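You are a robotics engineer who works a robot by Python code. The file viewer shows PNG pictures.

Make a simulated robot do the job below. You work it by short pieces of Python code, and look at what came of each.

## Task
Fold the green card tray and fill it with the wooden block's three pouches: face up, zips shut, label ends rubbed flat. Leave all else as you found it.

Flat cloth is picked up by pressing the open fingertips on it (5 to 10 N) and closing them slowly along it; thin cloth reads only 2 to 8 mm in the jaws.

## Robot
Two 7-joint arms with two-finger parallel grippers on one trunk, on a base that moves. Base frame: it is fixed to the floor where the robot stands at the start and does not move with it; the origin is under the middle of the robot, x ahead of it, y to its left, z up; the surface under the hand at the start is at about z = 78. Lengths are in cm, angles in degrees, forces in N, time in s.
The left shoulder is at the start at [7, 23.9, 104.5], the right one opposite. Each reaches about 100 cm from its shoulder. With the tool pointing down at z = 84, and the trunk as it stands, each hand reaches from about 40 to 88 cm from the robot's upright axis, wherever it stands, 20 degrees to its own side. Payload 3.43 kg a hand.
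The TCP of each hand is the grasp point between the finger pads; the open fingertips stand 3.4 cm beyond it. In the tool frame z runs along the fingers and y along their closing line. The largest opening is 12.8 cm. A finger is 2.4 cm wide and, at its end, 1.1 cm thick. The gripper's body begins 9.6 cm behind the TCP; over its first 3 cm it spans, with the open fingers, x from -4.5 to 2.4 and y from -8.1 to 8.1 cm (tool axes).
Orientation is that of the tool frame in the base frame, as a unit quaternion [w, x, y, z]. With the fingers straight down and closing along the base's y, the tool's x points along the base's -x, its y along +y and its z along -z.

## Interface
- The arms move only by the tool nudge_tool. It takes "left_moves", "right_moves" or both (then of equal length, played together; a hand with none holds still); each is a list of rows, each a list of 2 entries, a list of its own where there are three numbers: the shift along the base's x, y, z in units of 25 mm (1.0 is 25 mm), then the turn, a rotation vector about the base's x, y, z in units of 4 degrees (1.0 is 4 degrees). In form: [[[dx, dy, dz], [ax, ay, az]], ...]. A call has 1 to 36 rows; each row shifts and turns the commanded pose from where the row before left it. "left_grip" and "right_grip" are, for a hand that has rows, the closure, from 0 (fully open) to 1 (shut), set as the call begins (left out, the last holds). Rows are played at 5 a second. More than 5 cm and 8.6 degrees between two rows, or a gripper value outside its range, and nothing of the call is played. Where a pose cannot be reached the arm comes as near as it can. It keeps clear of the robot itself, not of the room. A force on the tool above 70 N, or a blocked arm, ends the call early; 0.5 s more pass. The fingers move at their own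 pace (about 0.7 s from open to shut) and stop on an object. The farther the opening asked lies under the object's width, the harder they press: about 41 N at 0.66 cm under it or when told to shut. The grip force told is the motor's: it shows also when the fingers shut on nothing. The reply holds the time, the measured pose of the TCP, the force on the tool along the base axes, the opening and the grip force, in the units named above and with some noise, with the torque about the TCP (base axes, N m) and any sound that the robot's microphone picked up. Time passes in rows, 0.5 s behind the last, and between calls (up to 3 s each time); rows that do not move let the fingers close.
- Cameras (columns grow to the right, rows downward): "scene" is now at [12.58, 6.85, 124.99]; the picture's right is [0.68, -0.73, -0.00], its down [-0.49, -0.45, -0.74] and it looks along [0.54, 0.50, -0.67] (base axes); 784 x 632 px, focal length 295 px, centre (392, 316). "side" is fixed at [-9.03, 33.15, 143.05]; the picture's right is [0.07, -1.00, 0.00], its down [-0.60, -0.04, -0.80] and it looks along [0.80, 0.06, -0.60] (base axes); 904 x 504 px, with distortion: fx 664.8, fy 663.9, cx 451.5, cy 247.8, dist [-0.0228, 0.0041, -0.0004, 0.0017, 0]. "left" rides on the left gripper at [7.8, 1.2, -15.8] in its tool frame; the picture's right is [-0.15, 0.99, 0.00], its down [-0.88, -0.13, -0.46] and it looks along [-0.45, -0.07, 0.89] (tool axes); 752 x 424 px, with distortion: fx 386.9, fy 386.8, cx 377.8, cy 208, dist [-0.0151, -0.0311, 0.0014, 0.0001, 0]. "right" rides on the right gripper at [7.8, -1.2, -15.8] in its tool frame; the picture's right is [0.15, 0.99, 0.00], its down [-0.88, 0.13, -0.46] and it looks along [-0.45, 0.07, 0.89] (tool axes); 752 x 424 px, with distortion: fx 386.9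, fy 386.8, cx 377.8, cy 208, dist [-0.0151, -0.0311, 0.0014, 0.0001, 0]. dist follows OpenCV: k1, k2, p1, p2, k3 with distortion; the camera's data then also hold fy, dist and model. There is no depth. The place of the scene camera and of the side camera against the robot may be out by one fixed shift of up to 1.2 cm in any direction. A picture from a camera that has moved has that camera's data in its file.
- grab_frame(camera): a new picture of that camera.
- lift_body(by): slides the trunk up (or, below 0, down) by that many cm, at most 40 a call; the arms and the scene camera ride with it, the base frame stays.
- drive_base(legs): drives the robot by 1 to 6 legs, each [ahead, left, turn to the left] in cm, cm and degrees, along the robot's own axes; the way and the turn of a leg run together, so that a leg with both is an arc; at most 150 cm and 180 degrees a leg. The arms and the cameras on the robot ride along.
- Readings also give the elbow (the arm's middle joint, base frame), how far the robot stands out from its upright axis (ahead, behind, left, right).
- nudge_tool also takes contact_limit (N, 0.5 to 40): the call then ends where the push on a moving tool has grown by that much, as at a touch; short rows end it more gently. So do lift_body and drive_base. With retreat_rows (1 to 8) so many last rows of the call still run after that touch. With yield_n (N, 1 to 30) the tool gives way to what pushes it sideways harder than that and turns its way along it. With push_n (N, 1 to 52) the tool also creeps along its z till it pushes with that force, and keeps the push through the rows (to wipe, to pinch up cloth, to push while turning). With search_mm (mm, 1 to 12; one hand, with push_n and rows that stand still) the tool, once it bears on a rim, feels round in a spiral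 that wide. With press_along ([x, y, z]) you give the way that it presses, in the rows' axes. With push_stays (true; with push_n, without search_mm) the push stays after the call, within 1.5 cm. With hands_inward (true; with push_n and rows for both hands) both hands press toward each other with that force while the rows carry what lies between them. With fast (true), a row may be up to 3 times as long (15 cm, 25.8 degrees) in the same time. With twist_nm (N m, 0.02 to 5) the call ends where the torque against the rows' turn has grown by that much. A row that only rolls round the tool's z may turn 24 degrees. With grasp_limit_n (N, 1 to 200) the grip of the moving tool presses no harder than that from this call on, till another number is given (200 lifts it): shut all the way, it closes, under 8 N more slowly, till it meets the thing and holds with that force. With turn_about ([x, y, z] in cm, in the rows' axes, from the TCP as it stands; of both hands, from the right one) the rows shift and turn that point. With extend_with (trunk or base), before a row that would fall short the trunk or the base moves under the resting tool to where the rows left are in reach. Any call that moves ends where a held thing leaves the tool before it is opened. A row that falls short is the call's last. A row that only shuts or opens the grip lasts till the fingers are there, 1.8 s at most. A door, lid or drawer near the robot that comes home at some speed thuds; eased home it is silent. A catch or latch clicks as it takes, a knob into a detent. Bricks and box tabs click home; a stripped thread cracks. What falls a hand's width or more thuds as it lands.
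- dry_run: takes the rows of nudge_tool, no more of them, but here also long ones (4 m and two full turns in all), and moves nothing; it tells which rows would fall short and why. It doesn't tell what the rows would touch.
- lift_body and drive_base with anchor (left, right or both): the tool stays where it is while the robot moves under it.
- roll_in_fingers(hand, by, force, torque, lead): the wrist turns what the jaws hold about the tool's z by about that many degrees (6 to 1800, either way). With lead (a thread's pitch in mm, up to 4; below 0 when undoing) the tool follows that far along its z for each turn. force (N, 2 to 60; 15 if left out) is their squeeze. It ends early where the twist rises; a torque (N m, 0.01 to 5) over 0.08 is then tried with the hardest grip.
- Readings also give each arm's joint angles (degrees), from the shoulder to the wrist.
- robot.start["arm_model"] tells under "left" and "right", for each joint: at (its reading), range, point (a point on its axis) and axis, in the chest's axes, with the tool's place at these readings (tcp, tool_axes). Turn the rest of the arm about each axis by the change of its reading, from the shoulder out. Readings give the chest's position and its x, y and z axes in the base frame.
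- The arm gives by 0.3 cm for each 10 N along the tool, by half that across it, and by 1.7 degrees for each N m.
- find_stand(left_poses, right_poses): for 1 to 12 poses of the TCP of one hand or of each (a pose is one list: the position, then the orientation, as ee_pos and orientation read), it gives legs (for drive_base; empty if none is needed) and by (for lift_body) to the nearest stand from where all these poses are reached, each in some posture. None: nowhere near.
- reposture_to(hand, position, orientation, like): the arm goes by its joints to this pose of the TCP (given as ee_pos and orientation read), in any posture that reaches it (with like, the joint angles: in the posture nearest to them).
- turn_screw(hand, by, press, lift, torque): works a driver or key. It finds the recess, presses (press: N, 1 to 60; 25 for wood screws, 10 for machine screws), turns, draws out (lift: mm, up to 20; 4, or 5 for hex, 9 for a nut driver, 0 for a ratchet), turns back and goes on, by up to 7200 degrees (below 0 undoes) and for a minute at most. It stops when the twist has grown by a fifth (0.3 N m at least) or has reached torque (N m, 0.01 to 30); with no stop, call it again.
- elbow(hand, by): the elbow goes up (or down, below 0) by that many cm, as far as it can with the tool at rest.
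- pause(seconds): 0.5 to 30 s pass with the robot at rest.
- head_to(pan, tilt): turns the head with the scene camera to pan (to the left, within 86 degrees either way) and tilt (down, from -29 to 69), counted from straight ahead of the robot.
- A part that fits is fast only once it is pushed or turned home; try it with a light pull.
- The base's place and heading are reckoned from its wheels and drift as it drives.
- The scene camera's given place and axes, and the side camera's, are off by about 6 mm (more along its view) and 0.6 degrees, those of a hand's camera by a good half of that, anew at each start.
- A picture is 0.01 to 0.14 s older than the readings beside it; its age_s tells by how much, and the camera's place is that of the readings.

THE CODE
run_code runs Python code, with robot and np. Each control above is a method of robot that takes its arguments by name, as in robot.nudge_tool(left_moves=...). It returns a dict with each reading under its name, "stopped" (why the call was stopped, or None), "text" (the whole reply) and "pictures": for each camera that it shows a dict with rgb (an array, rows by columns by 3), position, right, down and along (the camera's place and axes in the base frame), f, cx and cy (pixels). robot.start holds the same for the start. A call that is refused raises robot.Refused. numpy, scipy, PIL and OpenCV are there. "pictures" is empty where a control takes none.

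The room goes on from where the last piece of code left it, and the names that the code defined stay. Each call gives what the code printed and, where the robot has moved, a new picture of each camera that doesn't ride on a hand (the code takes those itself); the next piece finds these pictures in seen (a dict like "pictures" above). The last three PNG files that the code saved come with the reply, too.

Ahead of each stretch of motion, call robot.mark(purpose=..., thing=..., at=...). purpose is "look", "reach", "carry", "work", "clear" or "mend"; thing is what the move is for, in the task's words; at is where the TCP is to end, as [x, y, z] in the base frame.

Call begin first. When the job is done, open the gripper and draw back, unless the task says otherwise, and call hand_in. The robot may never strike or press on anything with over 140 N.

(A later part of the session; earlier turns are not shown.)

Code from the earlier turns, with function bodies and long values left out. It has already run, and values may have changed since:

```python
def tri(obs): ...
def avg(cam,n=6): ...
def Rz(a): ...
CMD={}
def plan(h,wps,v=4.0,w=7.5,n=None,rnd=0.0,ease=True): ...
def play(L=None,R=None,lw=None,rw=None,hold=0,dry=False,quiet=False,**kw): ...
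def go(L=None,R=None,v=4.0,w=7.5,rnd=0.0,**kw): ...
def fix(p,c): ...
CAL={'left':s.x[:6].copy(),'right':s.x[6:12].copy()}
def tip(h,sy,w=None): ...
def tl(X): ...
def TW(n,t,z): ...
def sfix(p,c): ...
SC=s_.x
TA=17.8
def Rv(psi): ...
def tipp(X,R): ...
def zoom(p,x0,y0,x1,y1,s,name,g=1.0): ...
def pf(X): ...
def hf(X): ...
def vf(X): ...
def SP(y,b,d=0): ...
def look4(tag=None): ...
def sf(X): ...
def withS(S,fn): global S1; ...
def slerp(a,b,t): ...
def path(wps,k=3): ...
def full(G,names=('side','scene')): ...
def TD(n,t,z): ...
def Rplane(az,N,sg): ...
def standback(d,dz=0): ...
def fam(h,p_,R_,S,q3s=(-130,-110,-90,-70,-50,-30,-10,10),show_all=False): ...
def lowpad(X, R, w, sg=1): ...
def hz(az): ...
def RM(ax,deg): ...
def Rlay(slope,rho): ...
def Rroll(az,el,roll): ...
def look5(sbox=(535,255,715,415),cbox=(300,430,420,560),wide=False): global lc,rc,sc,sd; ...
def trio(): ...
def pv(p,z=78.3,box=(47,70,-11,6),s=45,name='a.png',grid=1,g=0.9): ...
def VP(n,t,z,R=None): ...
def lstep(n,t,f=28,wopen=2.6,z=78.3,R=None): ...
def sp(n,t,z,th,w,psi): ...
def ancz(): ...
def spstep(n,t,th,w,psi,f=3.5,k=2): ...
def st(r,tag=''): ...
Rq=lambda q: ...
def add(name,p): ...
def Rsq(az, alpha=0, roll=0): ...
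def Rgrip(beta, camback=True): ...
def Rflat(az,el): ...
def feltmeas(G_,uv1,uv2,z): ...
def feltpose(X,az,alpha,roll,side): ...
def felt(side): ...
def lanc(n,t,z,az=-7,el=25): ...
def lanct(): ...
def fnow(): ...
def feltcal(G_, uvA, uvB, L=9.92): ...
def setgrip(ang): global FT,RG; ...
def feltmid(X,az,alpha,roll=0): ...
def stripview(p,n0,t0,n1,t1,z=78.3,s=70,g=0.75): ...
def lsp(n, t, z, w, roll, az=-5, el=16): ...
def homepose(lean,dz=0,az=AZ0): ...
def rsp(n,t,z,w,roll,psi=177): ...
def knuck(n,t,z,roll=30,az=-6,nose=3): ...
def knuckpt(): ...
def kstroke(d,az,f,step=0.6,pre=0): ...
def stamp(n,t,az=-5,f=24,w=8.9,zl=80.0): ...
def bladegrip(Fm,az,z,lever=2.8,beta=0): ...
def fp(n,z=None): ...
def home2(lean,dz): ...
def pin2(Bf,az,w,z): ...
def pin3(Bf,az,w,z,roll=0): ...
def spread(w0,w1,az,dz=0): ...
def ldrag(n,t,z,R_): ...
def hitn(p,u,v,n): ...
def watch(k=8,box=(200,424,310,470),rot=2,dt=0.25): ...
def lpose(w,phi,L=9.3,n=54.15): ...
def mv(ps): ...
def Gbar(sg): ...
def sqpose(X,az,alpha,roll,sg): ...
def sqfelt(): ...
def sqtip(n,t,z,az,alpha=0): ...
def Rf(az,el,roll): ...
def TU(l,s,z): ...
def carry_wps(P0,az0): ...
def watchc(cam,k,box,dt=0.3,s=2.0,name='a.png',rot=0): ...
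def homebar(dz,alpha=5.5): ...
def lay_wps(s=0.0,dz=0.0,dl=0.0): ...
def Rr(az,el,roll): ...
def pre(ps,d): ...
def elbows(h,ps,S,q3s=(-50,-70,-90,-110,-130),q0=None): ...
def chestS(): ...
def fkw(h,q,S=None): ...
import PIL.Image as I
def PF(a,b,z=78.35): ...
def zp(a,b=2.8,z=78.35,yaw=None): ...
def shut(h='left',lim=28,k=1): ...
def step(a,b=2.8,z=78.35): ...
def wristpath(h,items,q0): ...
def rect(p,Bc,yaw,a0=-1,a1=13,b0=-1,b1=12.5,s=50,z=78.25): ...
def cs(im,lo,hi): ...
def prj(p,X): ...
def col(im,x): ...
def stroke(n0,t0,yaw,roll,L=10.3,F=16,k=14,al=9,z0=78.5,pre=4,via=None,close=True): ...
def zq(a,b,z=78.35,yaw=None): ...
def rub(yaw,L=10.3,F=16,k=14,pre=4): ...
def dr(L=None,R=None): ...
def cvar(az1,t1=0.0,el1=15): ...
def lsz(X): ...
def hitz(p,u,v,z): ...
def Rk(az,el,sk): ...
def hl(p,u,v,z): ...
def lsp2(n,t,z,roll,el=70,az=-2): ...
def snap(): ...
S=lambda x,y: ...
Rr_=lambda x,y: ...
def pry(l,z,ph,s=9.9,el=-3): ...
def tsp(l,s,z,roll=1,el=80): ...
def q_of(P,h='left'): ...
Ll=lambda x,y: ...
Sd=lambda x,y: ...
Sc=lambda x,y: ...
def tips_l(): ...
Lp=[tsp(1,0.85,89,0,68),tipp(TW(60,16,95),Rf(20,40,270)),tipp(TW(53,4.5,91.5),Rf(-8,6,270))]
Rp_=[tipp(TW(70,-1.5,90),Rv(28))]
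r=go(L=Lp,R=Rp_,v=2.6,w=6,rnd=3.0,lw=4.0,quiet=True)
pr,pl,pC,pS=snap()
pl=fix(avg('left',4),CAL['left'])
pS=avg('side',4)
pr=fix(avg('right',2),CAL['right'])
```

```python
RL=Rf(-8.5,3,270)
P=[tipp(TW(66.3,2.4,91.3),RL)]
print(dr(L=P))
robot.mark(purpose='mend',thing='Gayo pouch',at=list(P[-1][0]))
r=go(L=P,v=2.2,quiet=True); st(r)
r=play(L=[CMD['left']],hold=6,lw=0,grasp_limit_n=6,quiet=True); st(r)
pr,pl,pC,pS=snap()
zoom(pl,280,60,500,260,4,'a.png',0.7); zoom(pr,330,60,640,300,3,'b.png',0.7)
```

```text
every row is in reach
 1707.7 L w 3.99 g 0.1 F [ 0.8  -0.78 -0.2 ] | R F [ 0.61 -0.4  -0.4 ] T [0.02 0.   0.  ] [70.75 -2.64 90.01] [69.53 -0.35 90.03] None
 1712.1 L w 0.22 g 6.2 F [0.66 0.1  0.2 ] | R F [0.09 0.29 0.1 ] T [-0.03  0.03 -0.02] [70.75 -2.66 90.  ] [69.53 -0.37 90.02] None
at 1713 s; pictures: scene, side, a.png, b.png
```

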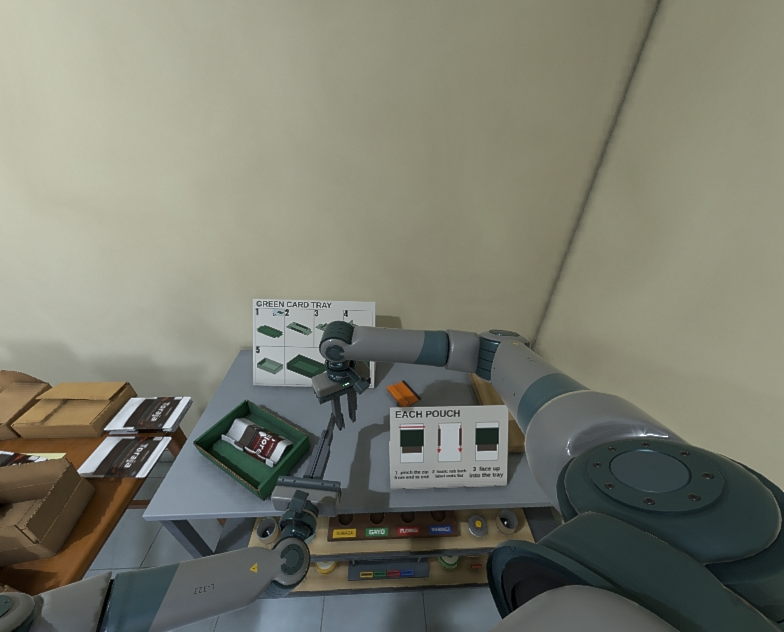

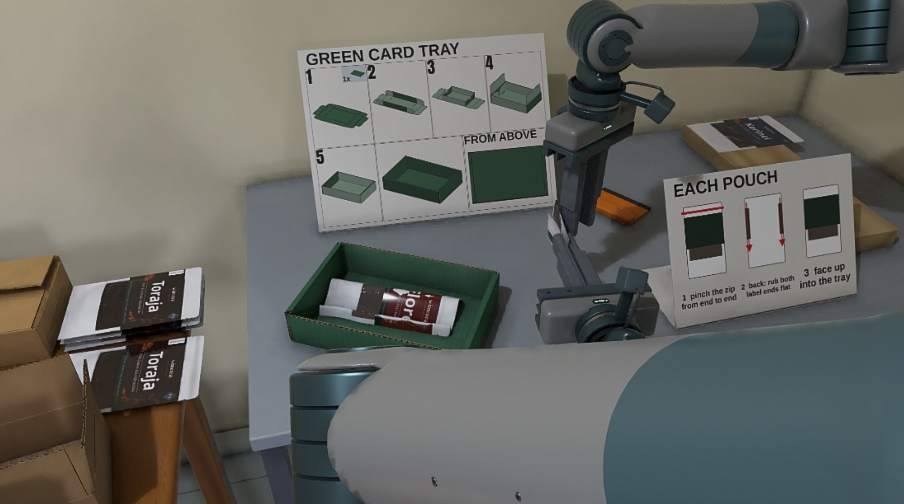

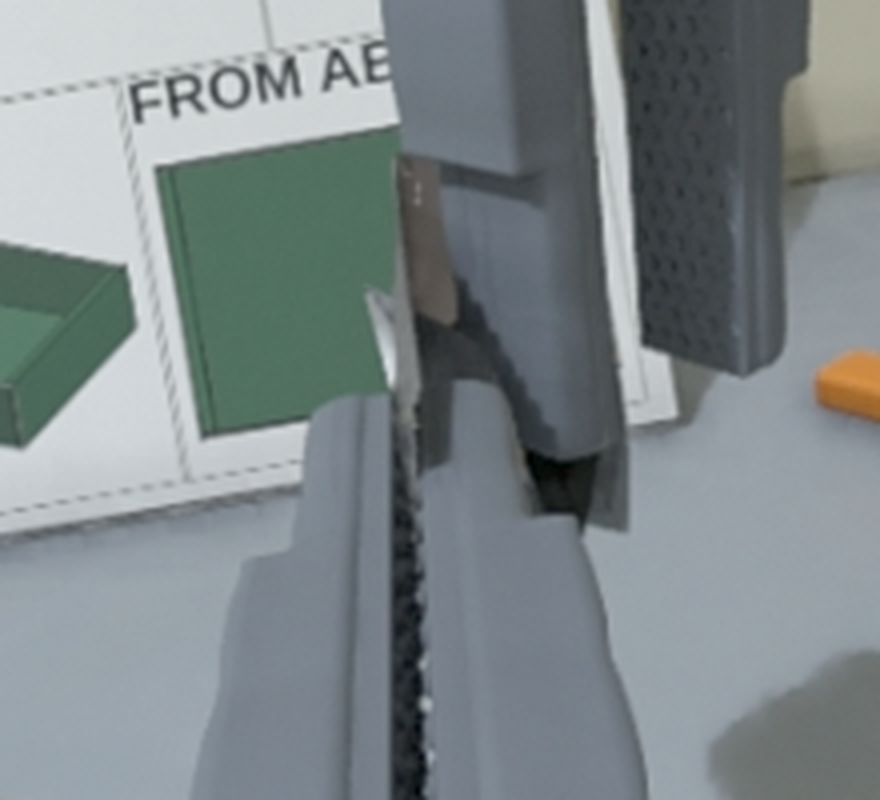

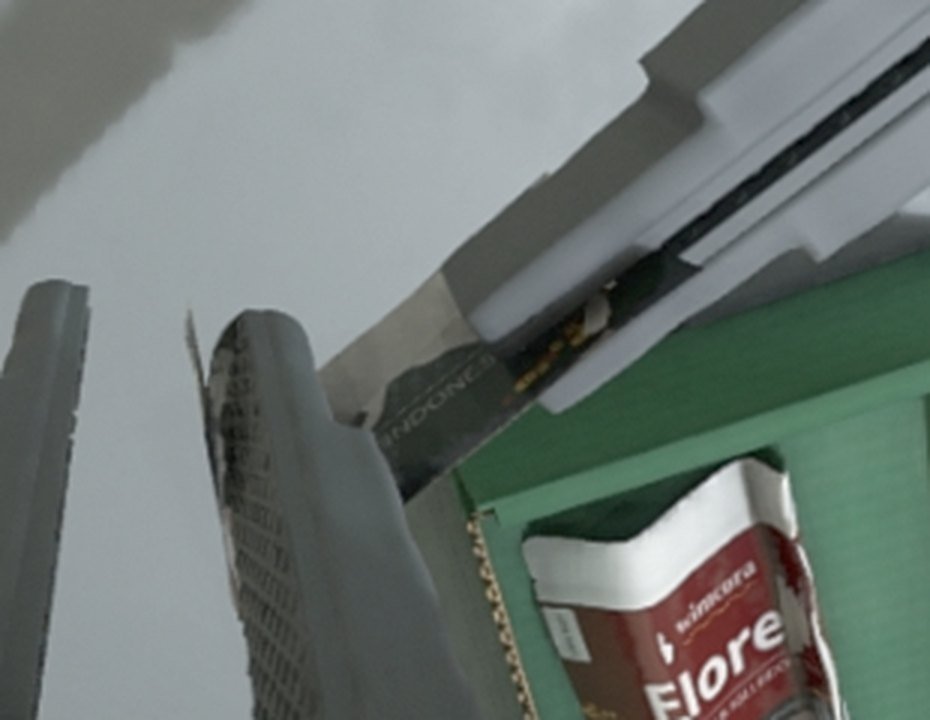

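```python
K=TW(71.3,1.6,90); c0=TW(70,-1.5,90)
def rk(a,dn=0,dz=0): return tipp(K+Rz(a)@(c0-K)+TD(dn,0,dz),Rv(28+a))
P=[rk(a) for a in range(15,151,15)]
print(dr(R=P))
robot.mark(purpose='mend',thing='Gayo pouch',at=list(P[-1][0]))
r=go(R=P,v=1.0,w=7,quiet=True,contact_limit=5); st(r)
pr,pl,pC,pS=snap()
zoom(pl,250,40,500,260,4,'a.png',0.7); zoom(pr,200,60,640,340,2.4,'b.png',0.7); zoom(pC,290,385,380,475,10,'c.png',0.7)
```

```text
every row is in reach
 1722.3 L w 0.22 g 6.4 F [ 0.28  0.54 -0.1 ] | R F [ 0.29 -0.09 -0.3 ] T [ 0.04  0.02 -0.01] [74.18  4.95 89.85] [74.09  2.35 89.87] None
at 1724 s; pictures: scene, side, a.png, b.png, c.png
```

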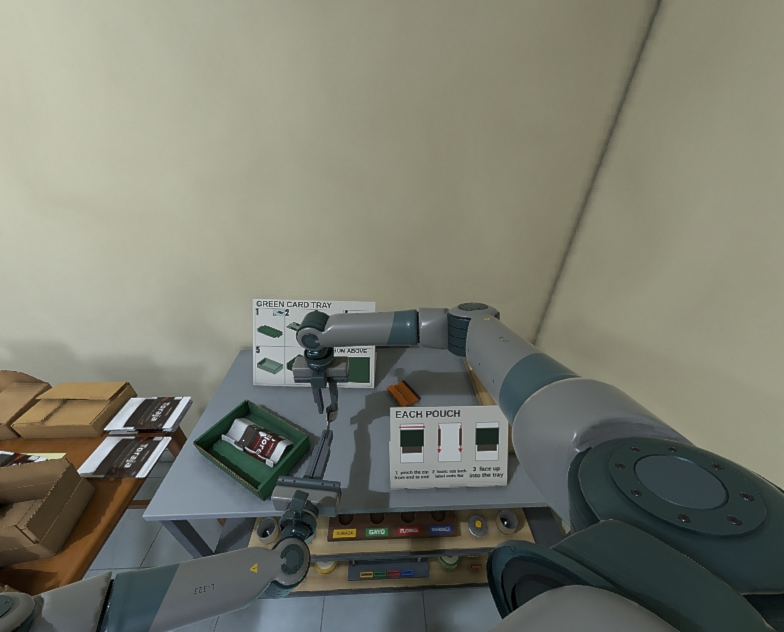

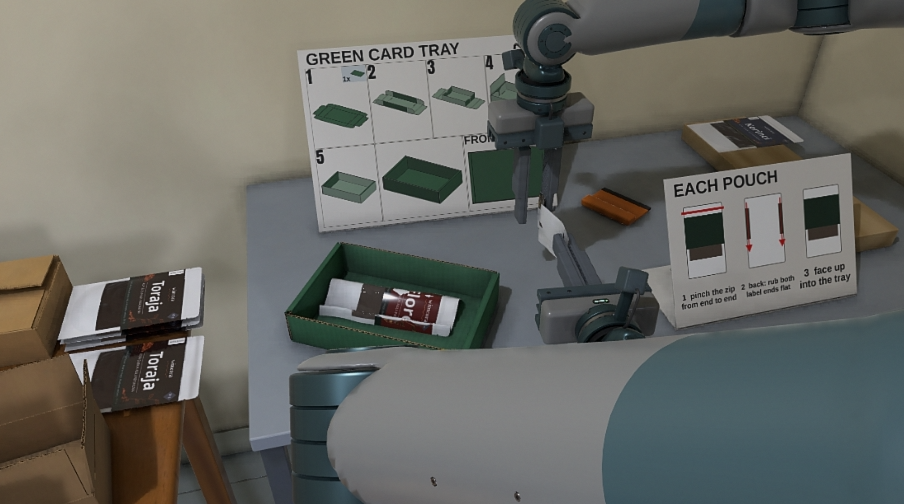

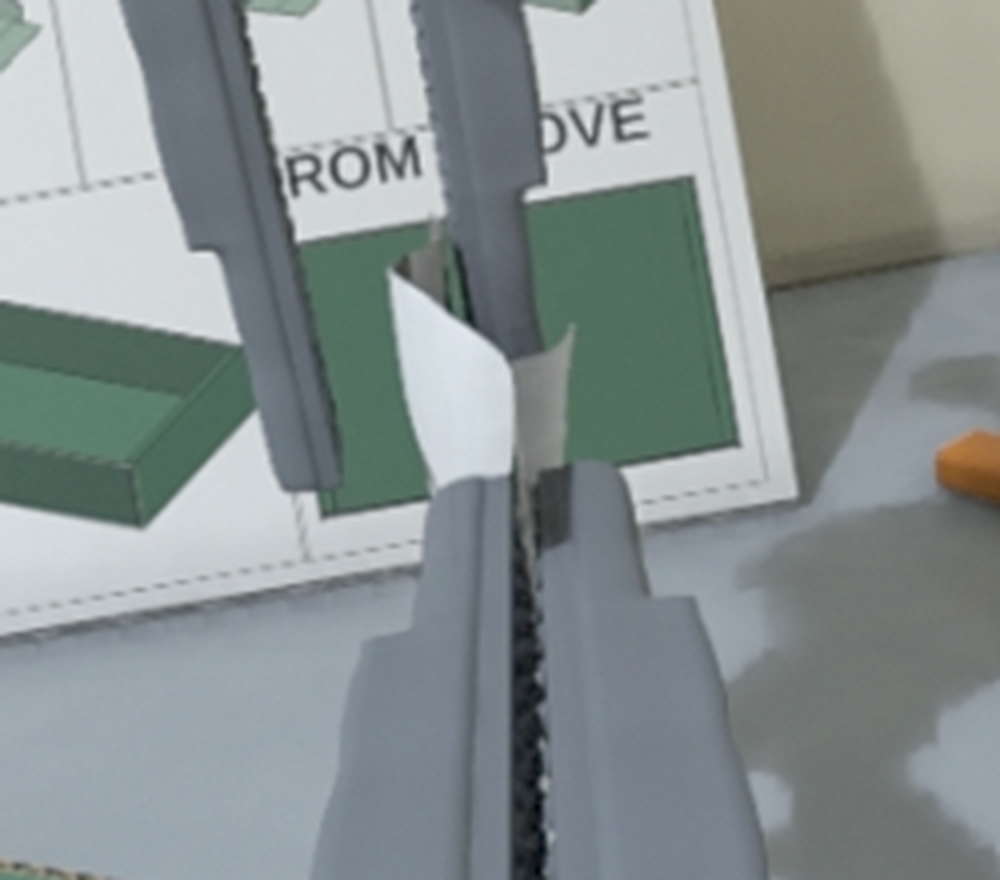

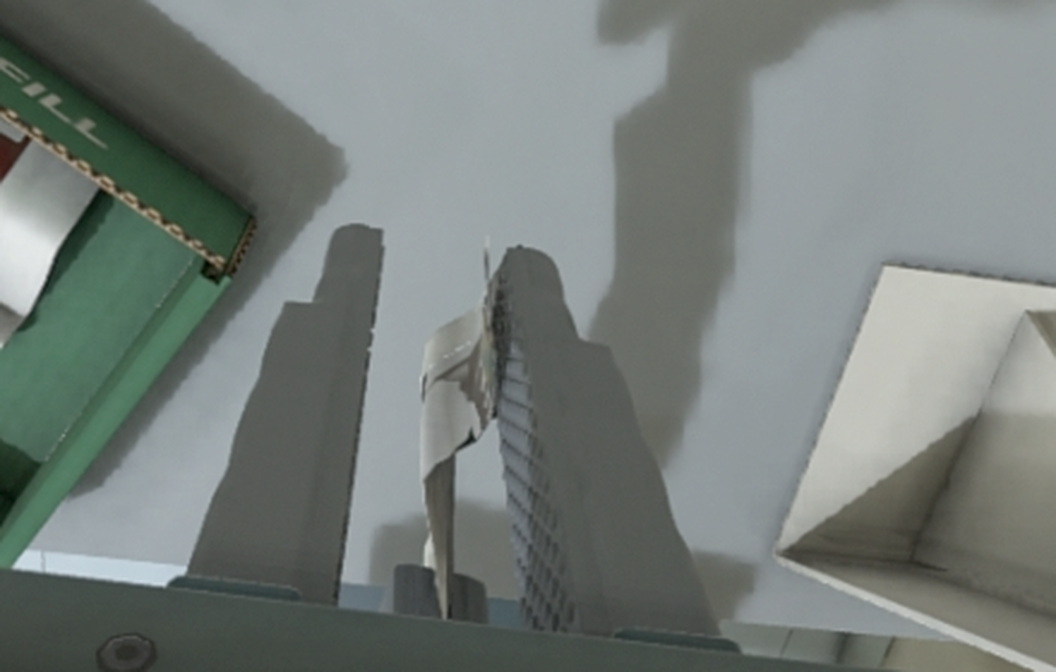

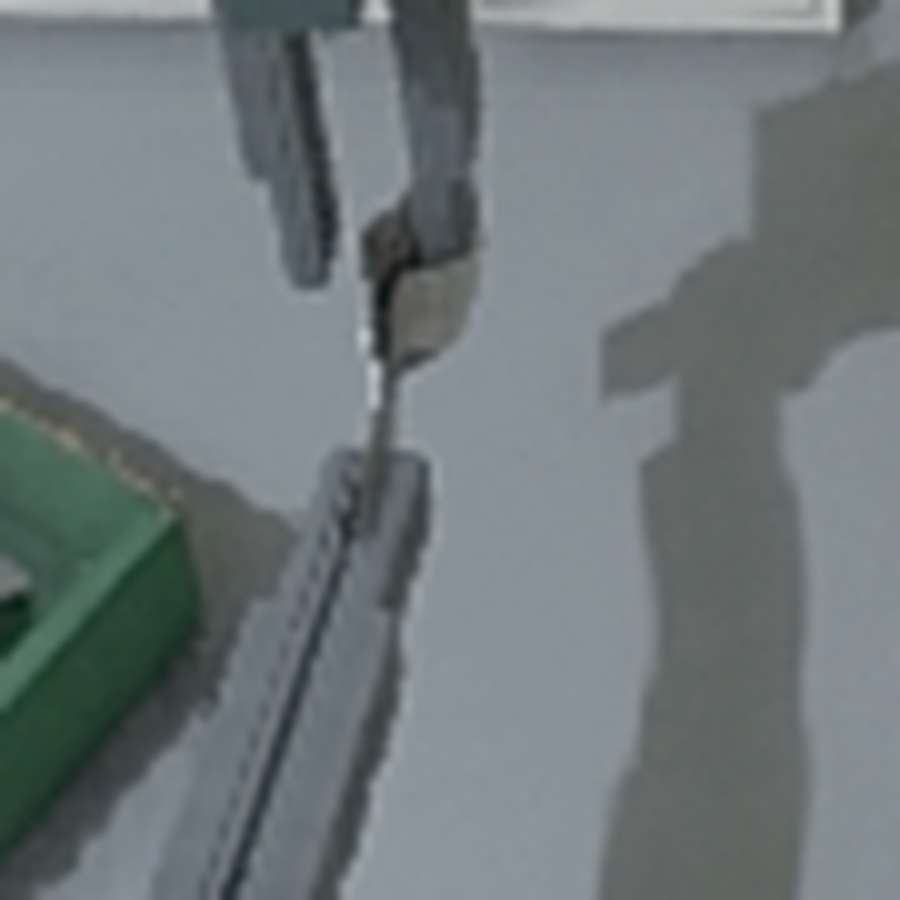

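```python
P=[rk(150,2.0,2.5),rk(140,4,7)]
robot.mark(purpose='clear',thing='Gayo pouch',at=list(P[-1][0]))
r=go(R=P,v=1.0,rnd=1.0,quiet=True,contact_limit=5); st(r)
pr,pl,pC,pS=snap()
zoom(pl,250,40,500,260,4,'a.png',0.7); zoom(pr,200,60,640,340,2.4,'b.png',0.7); zoom(pC,290,385,380,475,10,'c.png',0.7)
```

```text
1727.9 L w 0.22 g 5.6 F [ 0.13 -0.57  0.2 ] | R F [-0.51  0.06 -0.2 ] T [-0.03 -0.    0.01] [78.78  4.33 96.93] [78.23  1.79 96.93] None
at 1729 s; pictures: scene, side, a.png, b.png, c.png
```

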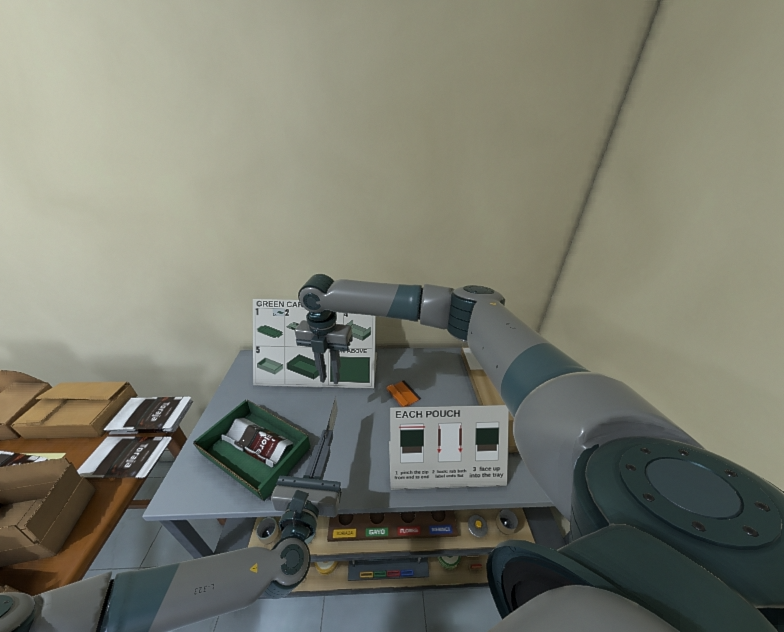

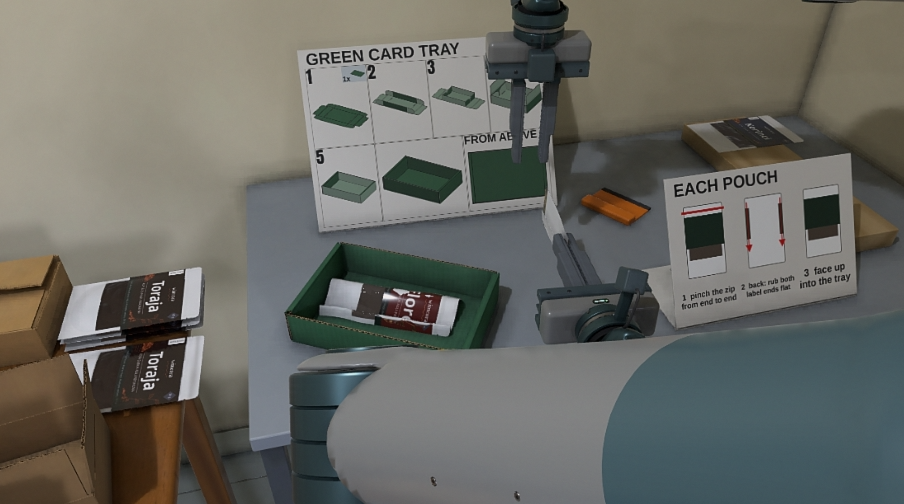

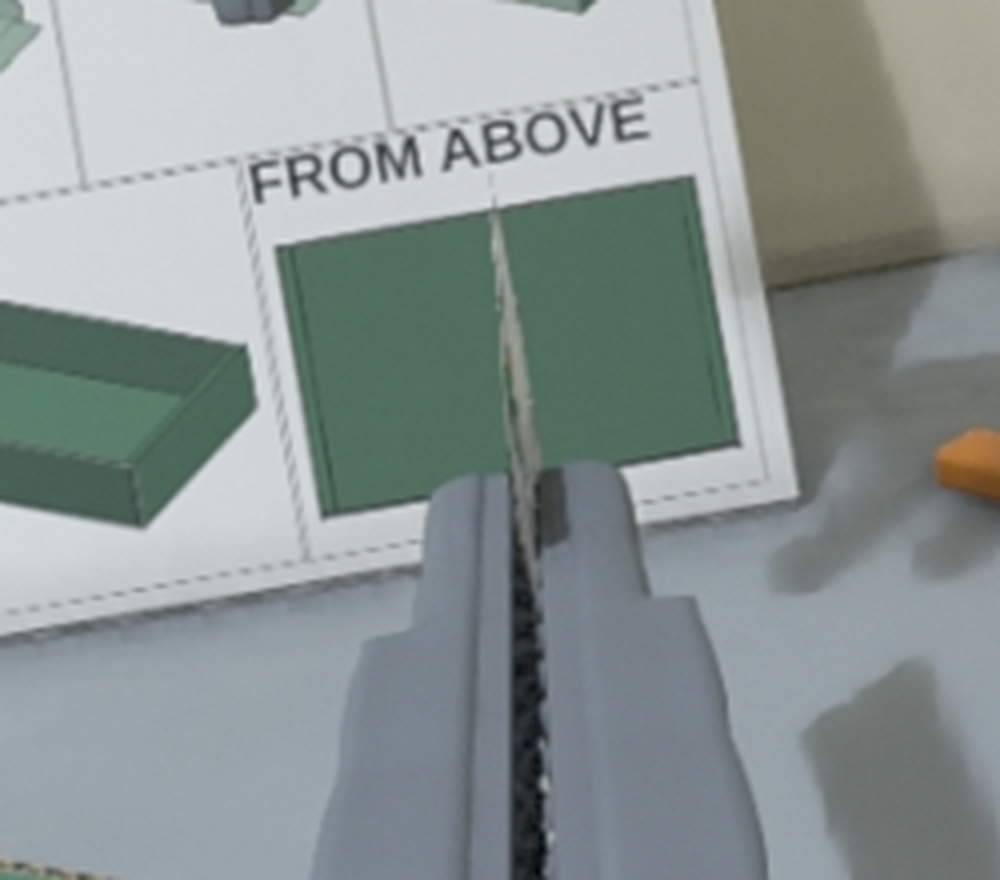

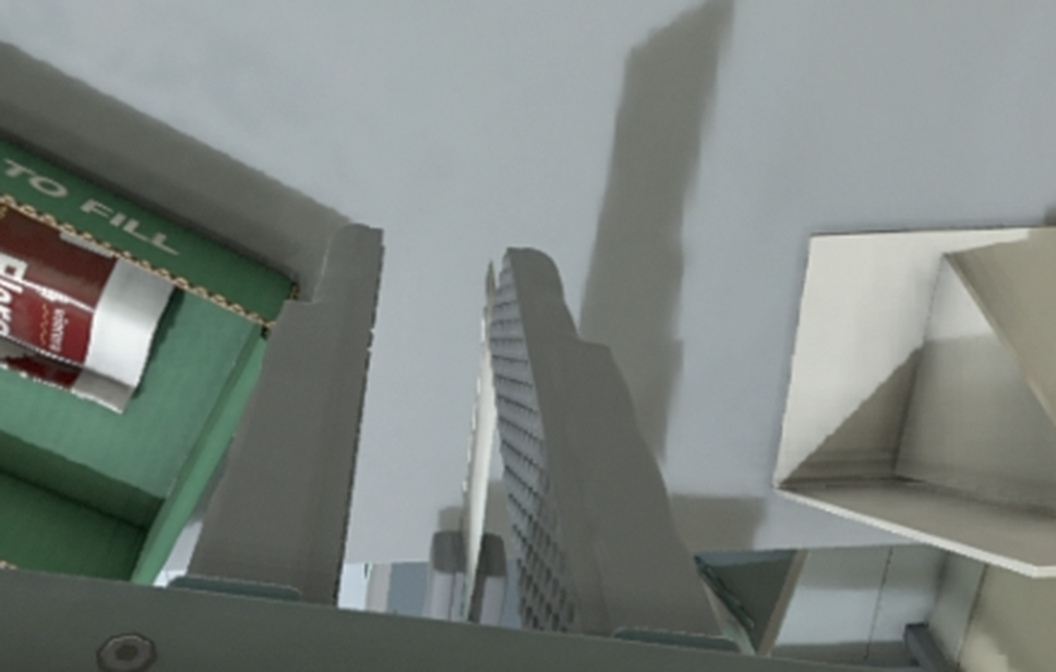

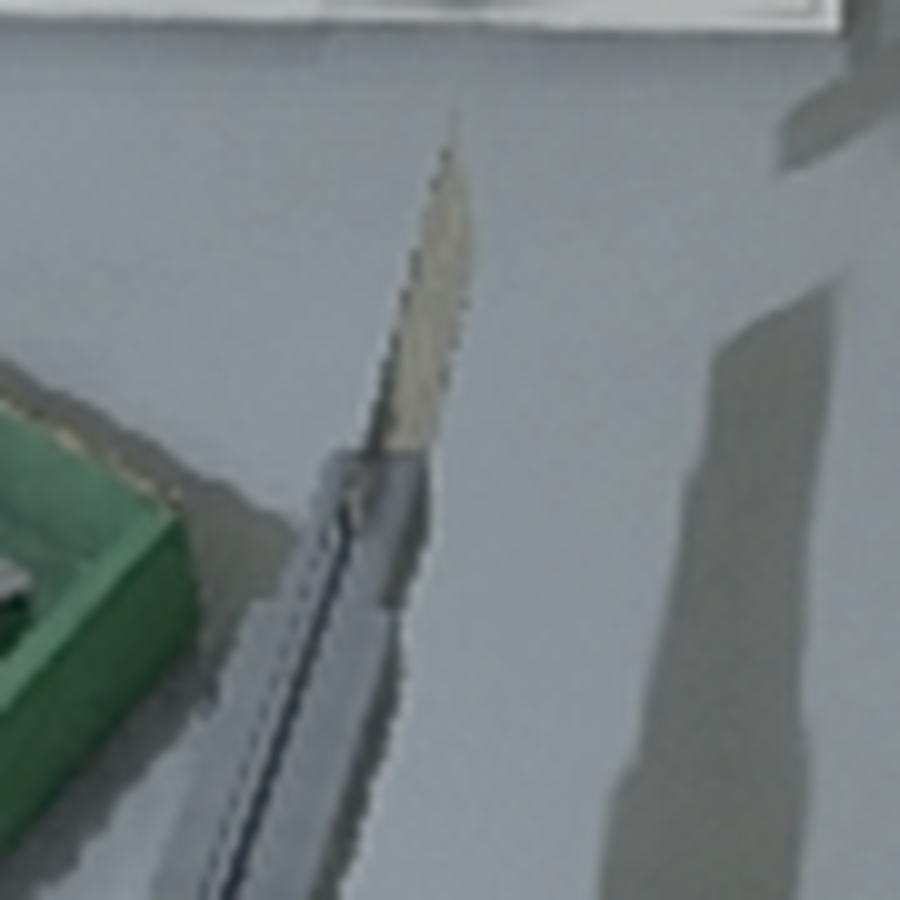

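```python
pS=avg('side',4); zoom(pS,525,170,595,270,10,'a.png',0.6)
X,e=tri([(pl,250+492/4,40+178/4),(pC,290+45.6,385+11)]); print('far top',tl(X).round(1),e)
X,e=tri([(pl,250+492/4,40+178/4),(pr,200+492/2.4,60+262/2.4)]); print('?',tl(X).round(1),e)
Rt=lambda tilt,psi=90: RM(hz(90),tilt)@Rv(psi)
print(np.round(Rz(TA).T@Rt(45),2))
P=[tipp(TW(69.6,1.9,92.4),Rv(171.5)),tipp(TW(60,1,90),Rv(120)),tipp(TW(53.5,1,84),Rt(0)),tipp(TW(57,1,82.5),Rt(25)),tipp(TW(59.5,1,80),Rt(45))]
print(dr(R=P,L=[tipp(TW(40,15,90),Rf(-10,2,200))])); q_of(P,'right')
```

```text
far top [75.4  1.4 94.2] [0.16, 0.16]
? [77.6  1.5 93.7] [0.11, 0.11]
[[-0.   -0.71 -0.71]
 [-1.   -0.    0.  ]
 [-0.    0.71 -0.71]]
every row is in reach
p0       [ 67.  42. -79.  99.  73. -88. -81.] e 0.00 mg 26 elbow [ 67. -32. 121.] wrist [ 70.   2. 119.]
p1       [ 57.  41. -74. 113.  66. -94. -17.] e 0.00 mg 20 elbow [ 65. -32. 116.] wrist [ 60.   1. 117.]
p2       [ 48.  37. -74. 117.  56. -94.  18.] e 0.00 mg 20 elbow [ 62. -32. 110.] wrist [ 53.   1. 111.]
p3       [ 46.  37. -64.  92.  81. -91.  -8.] e 0.00 mg 23 elbow [ 61. -32. 110.] wrist [ 68.   1. 107.]
p4       [ 52.  30. -72.  60. 102. -95. -31.] e 0.00 mg 19 elbow [ 62. -26. 111.] wrist [79.  1. 99.]
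at 1732 s; pictures: scene, side, a.png
```

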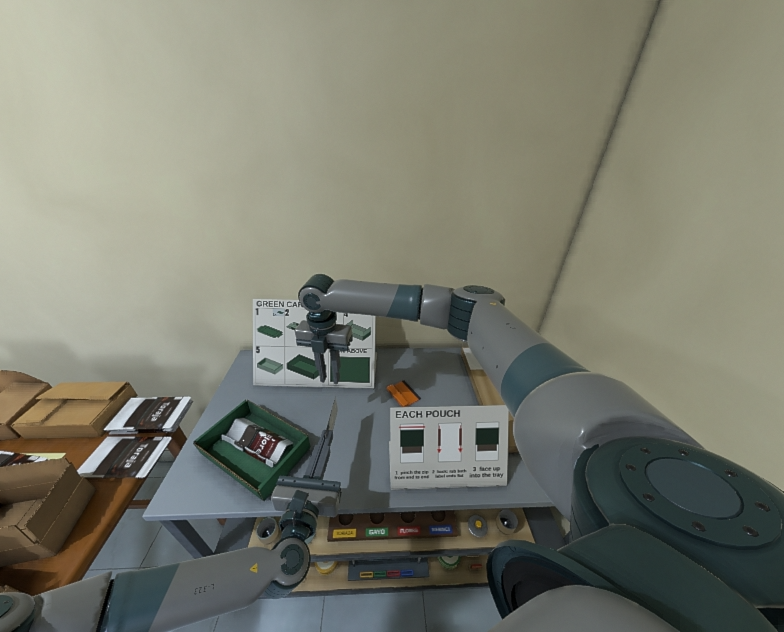

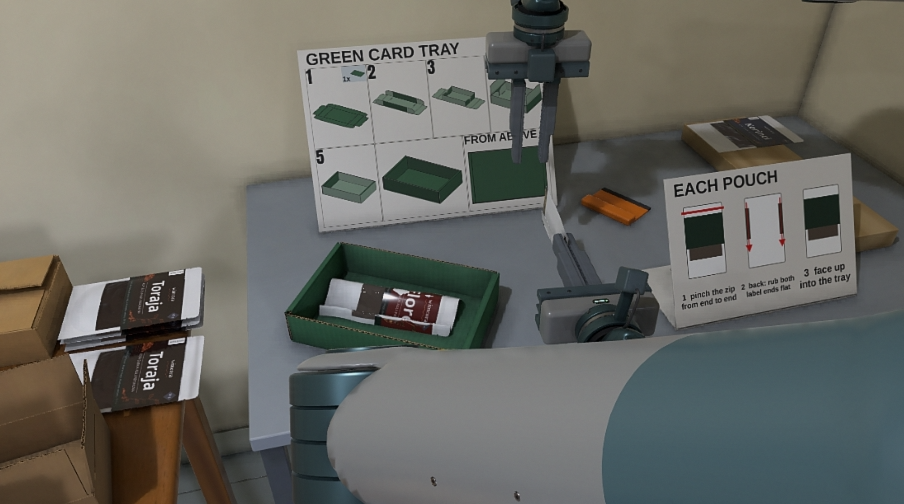

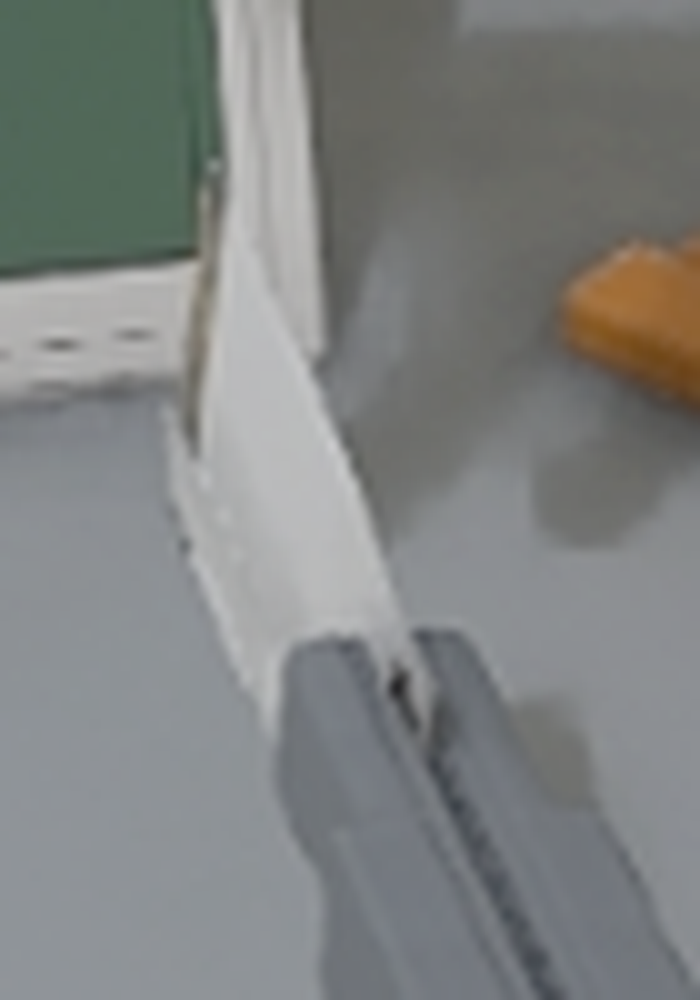

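```python
P=[tipp(TW(70,2.0,97),Rv(172)),tipp(TW(69.6,2.0,92.1),Rv(172))]
robot.mark(purpose='mend',thing='Gayo pouch',at=list(P[-1][0]))
r=go(R=P,v=1.8,rnd=1.5,rw=3.8,quiet=True); st(r)
r=play(R=[CMD['right']],hold=6,rw=0,grasp_limit_n=6,quiet=True); st(r); print(r['right_gripper_width'],r['right_grip_force'])
pl=fix(robot.grab_frame(camera='left')['pictures']['left'],CAL['left']); zoom(pl,250,40,500,260,4,'a.png',0.7)
```

```text
1733.8 L w 0.22 g 6.0 F [ 0.99 -0.53  0.  ] | R F [-0.5  -0.26 -0.8 ] T [ 0.02 -0.02 -0.01] [70.03  4.02 92.03] [69.5   0.25 92.05] None
 1737.7 L w 0.22 g 6.7 F [0.37 0.51 0.  ] | R F [-0.63 -0.32 -0.4 ] T [ 0.02  0.04 -0.03] [69.79  2.27 92.03] [69.77  2.08 92.03] None
0.19 7.0
at 1738 s; pictures: scene, side, a.png
```

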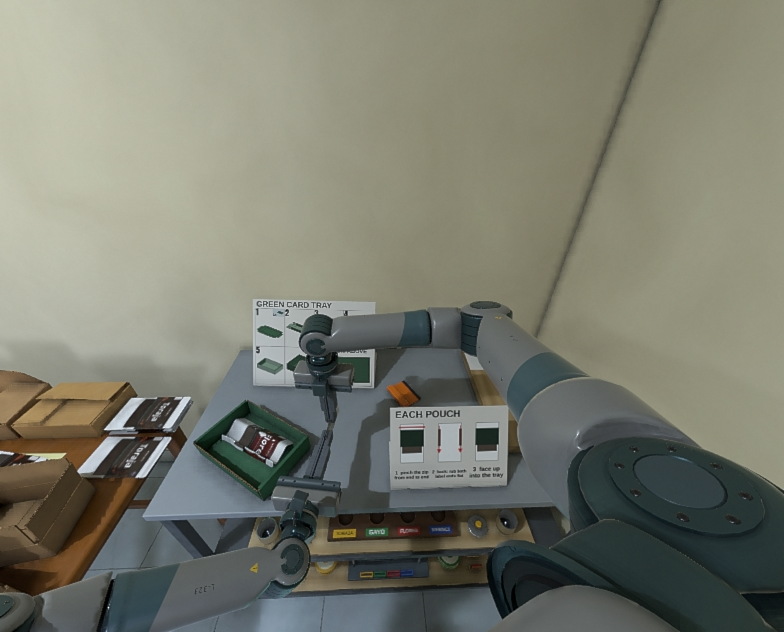

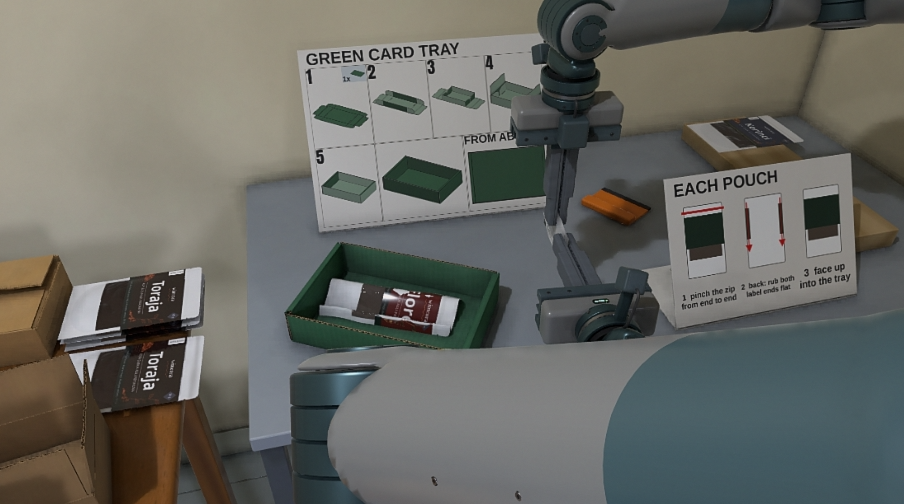

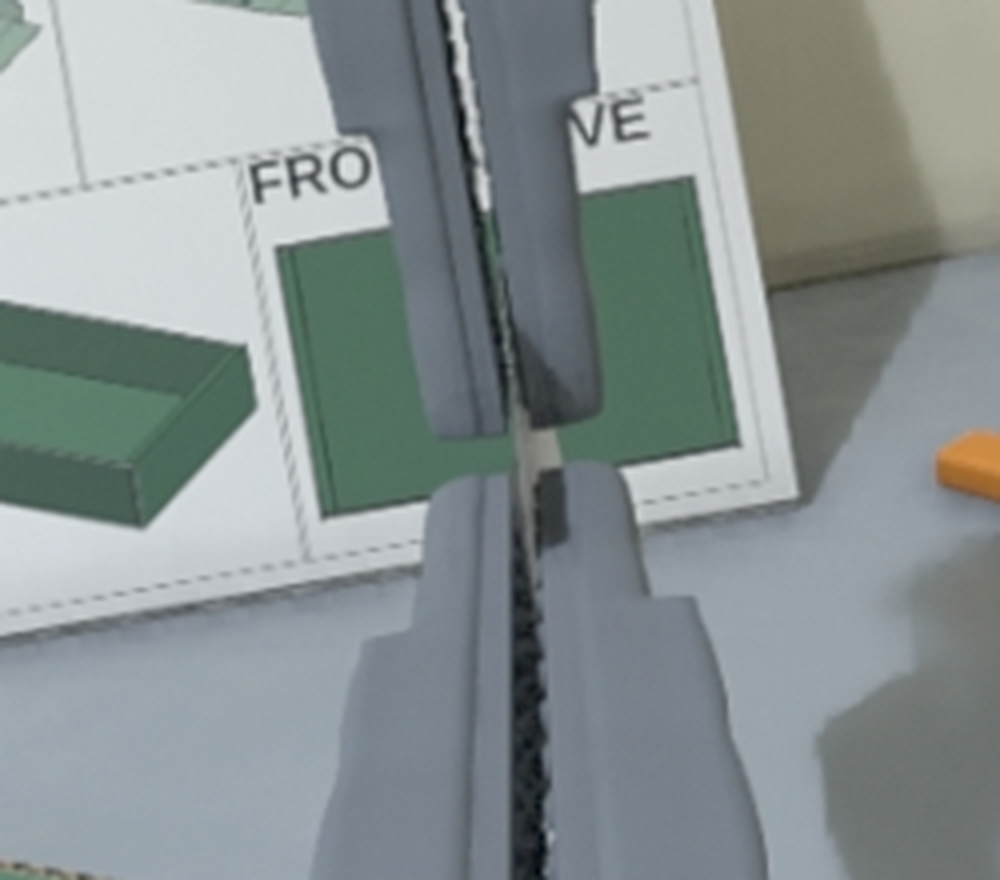

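```python
Pw=[tipp(TW(60,3.4,91.2),RL),tipp(TW(52,9,89),Rf(-15,3,255))]
robot.mark(purpose='clear',thing='Gayo pouch',at=list(Pw[-1][0]))
r=play(L=[CMD['left']]+plan('left',Pw,v=2.0,rnd=2.0),lw=4.0,quiet=True); st(r)
pr,pl,pC,pS=snap()
I.fromarray(pl['rgb']).save('a.png'); zoom(pS,500,160,620,310,7,'b.png',0.7); zoom(pC,290,385,380,475,10,'c.png',0.7)
```

```text
1741.6 L w 4.03 g 0.2 F [-0.13  0.57  0.  ] | R F [-0.26  0.5   1.5 ] T [-0.02 -0.02  0.02] [69.77  2.16 91.93] [69.74  1.97 91.93] None
at 1743 s; pictures: scene, side, a.png, b.png, c.png
```

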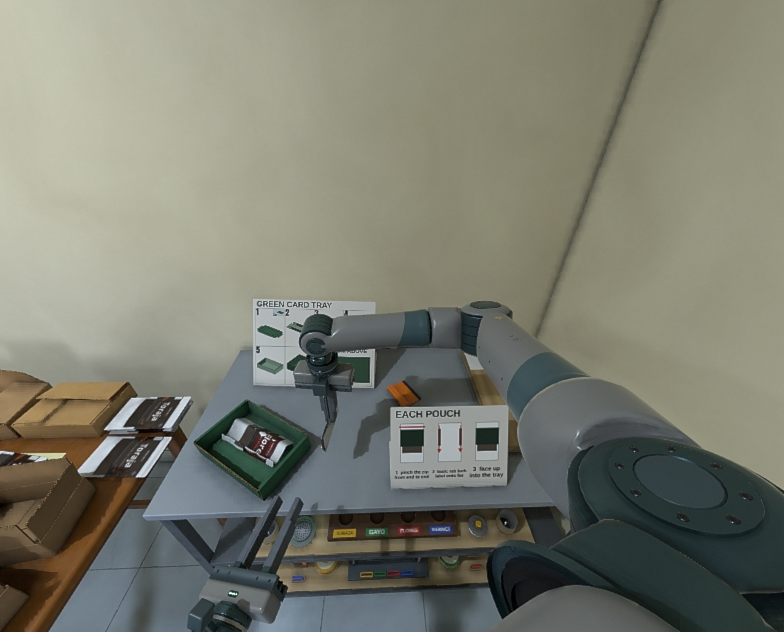

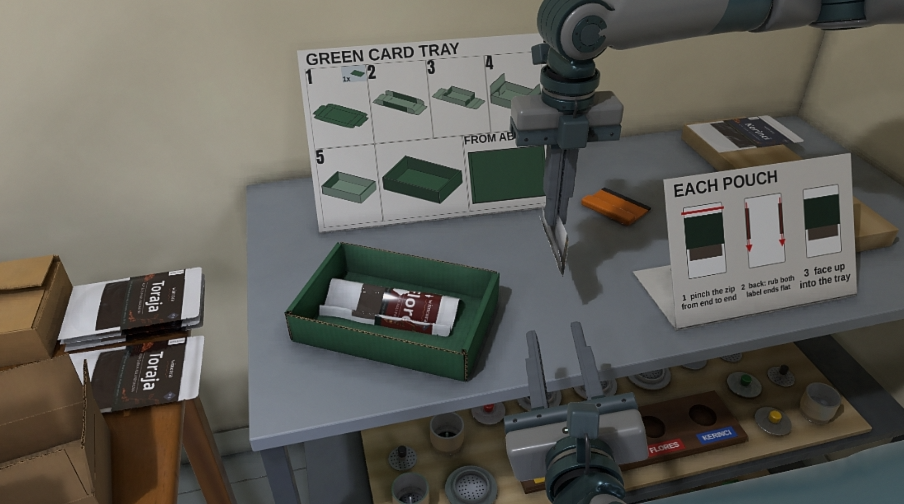

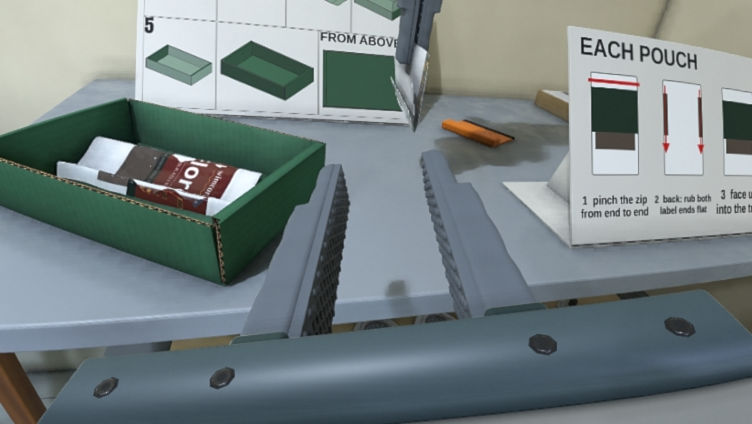

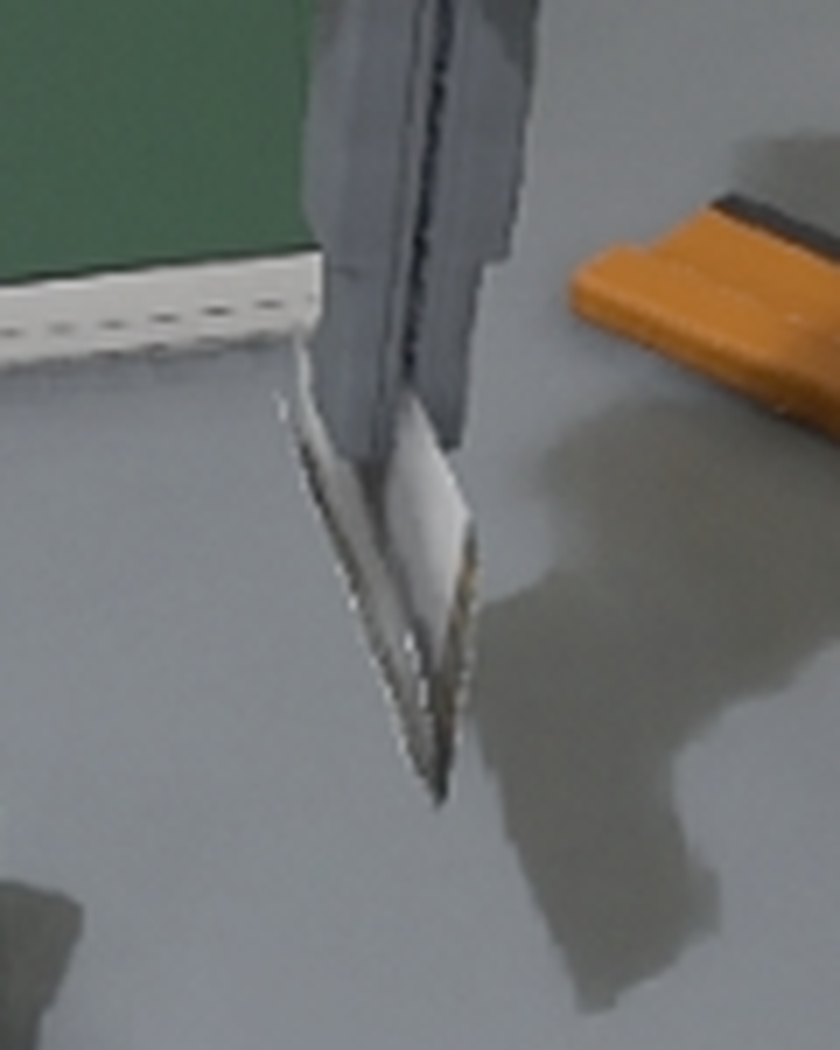

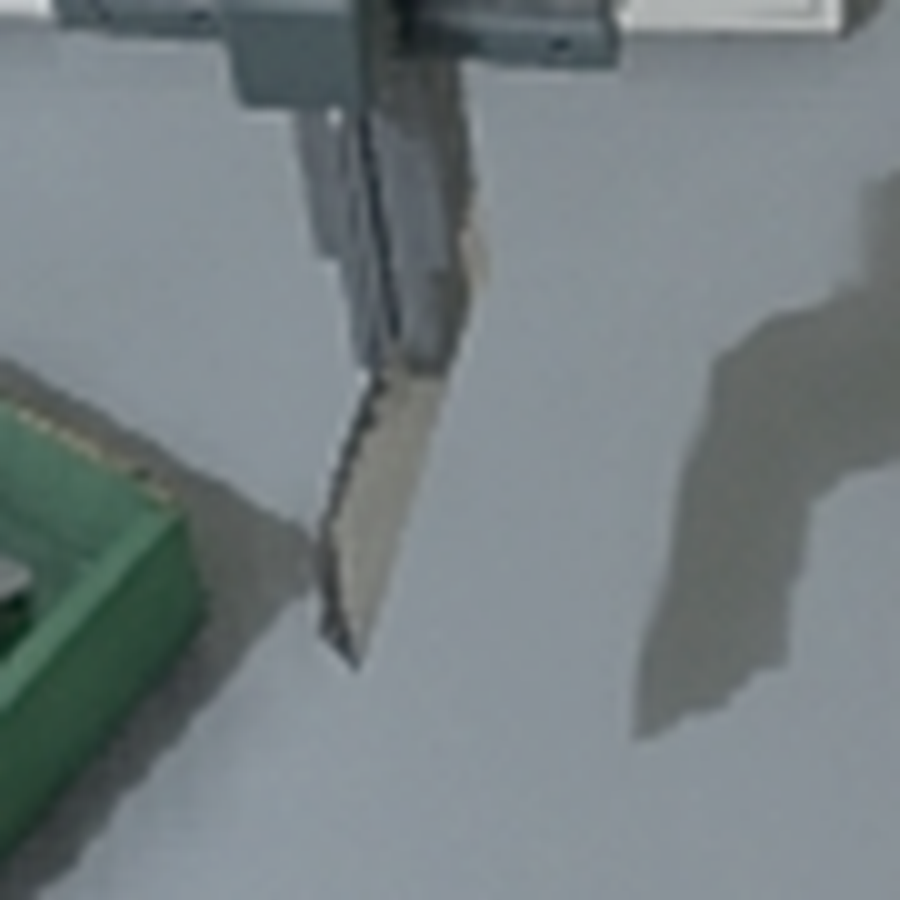

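```python
pl=fix(avg('left',6),CAL['left']); pS=avg('side',6); pC=sfix(avg('scene',8),SC); pr=fix(avg('right',3),CAL['right'])
zoom(pl,370,20,450,140,9,'a.png',0.7); zoom(pS,530,195,585,285,12,'b.png',0.6); zoom(pr,300,60,480,340,4,'c.png',0.6)
```

```text
at 1748 s; pictures: a.png, b.png, c.png
```

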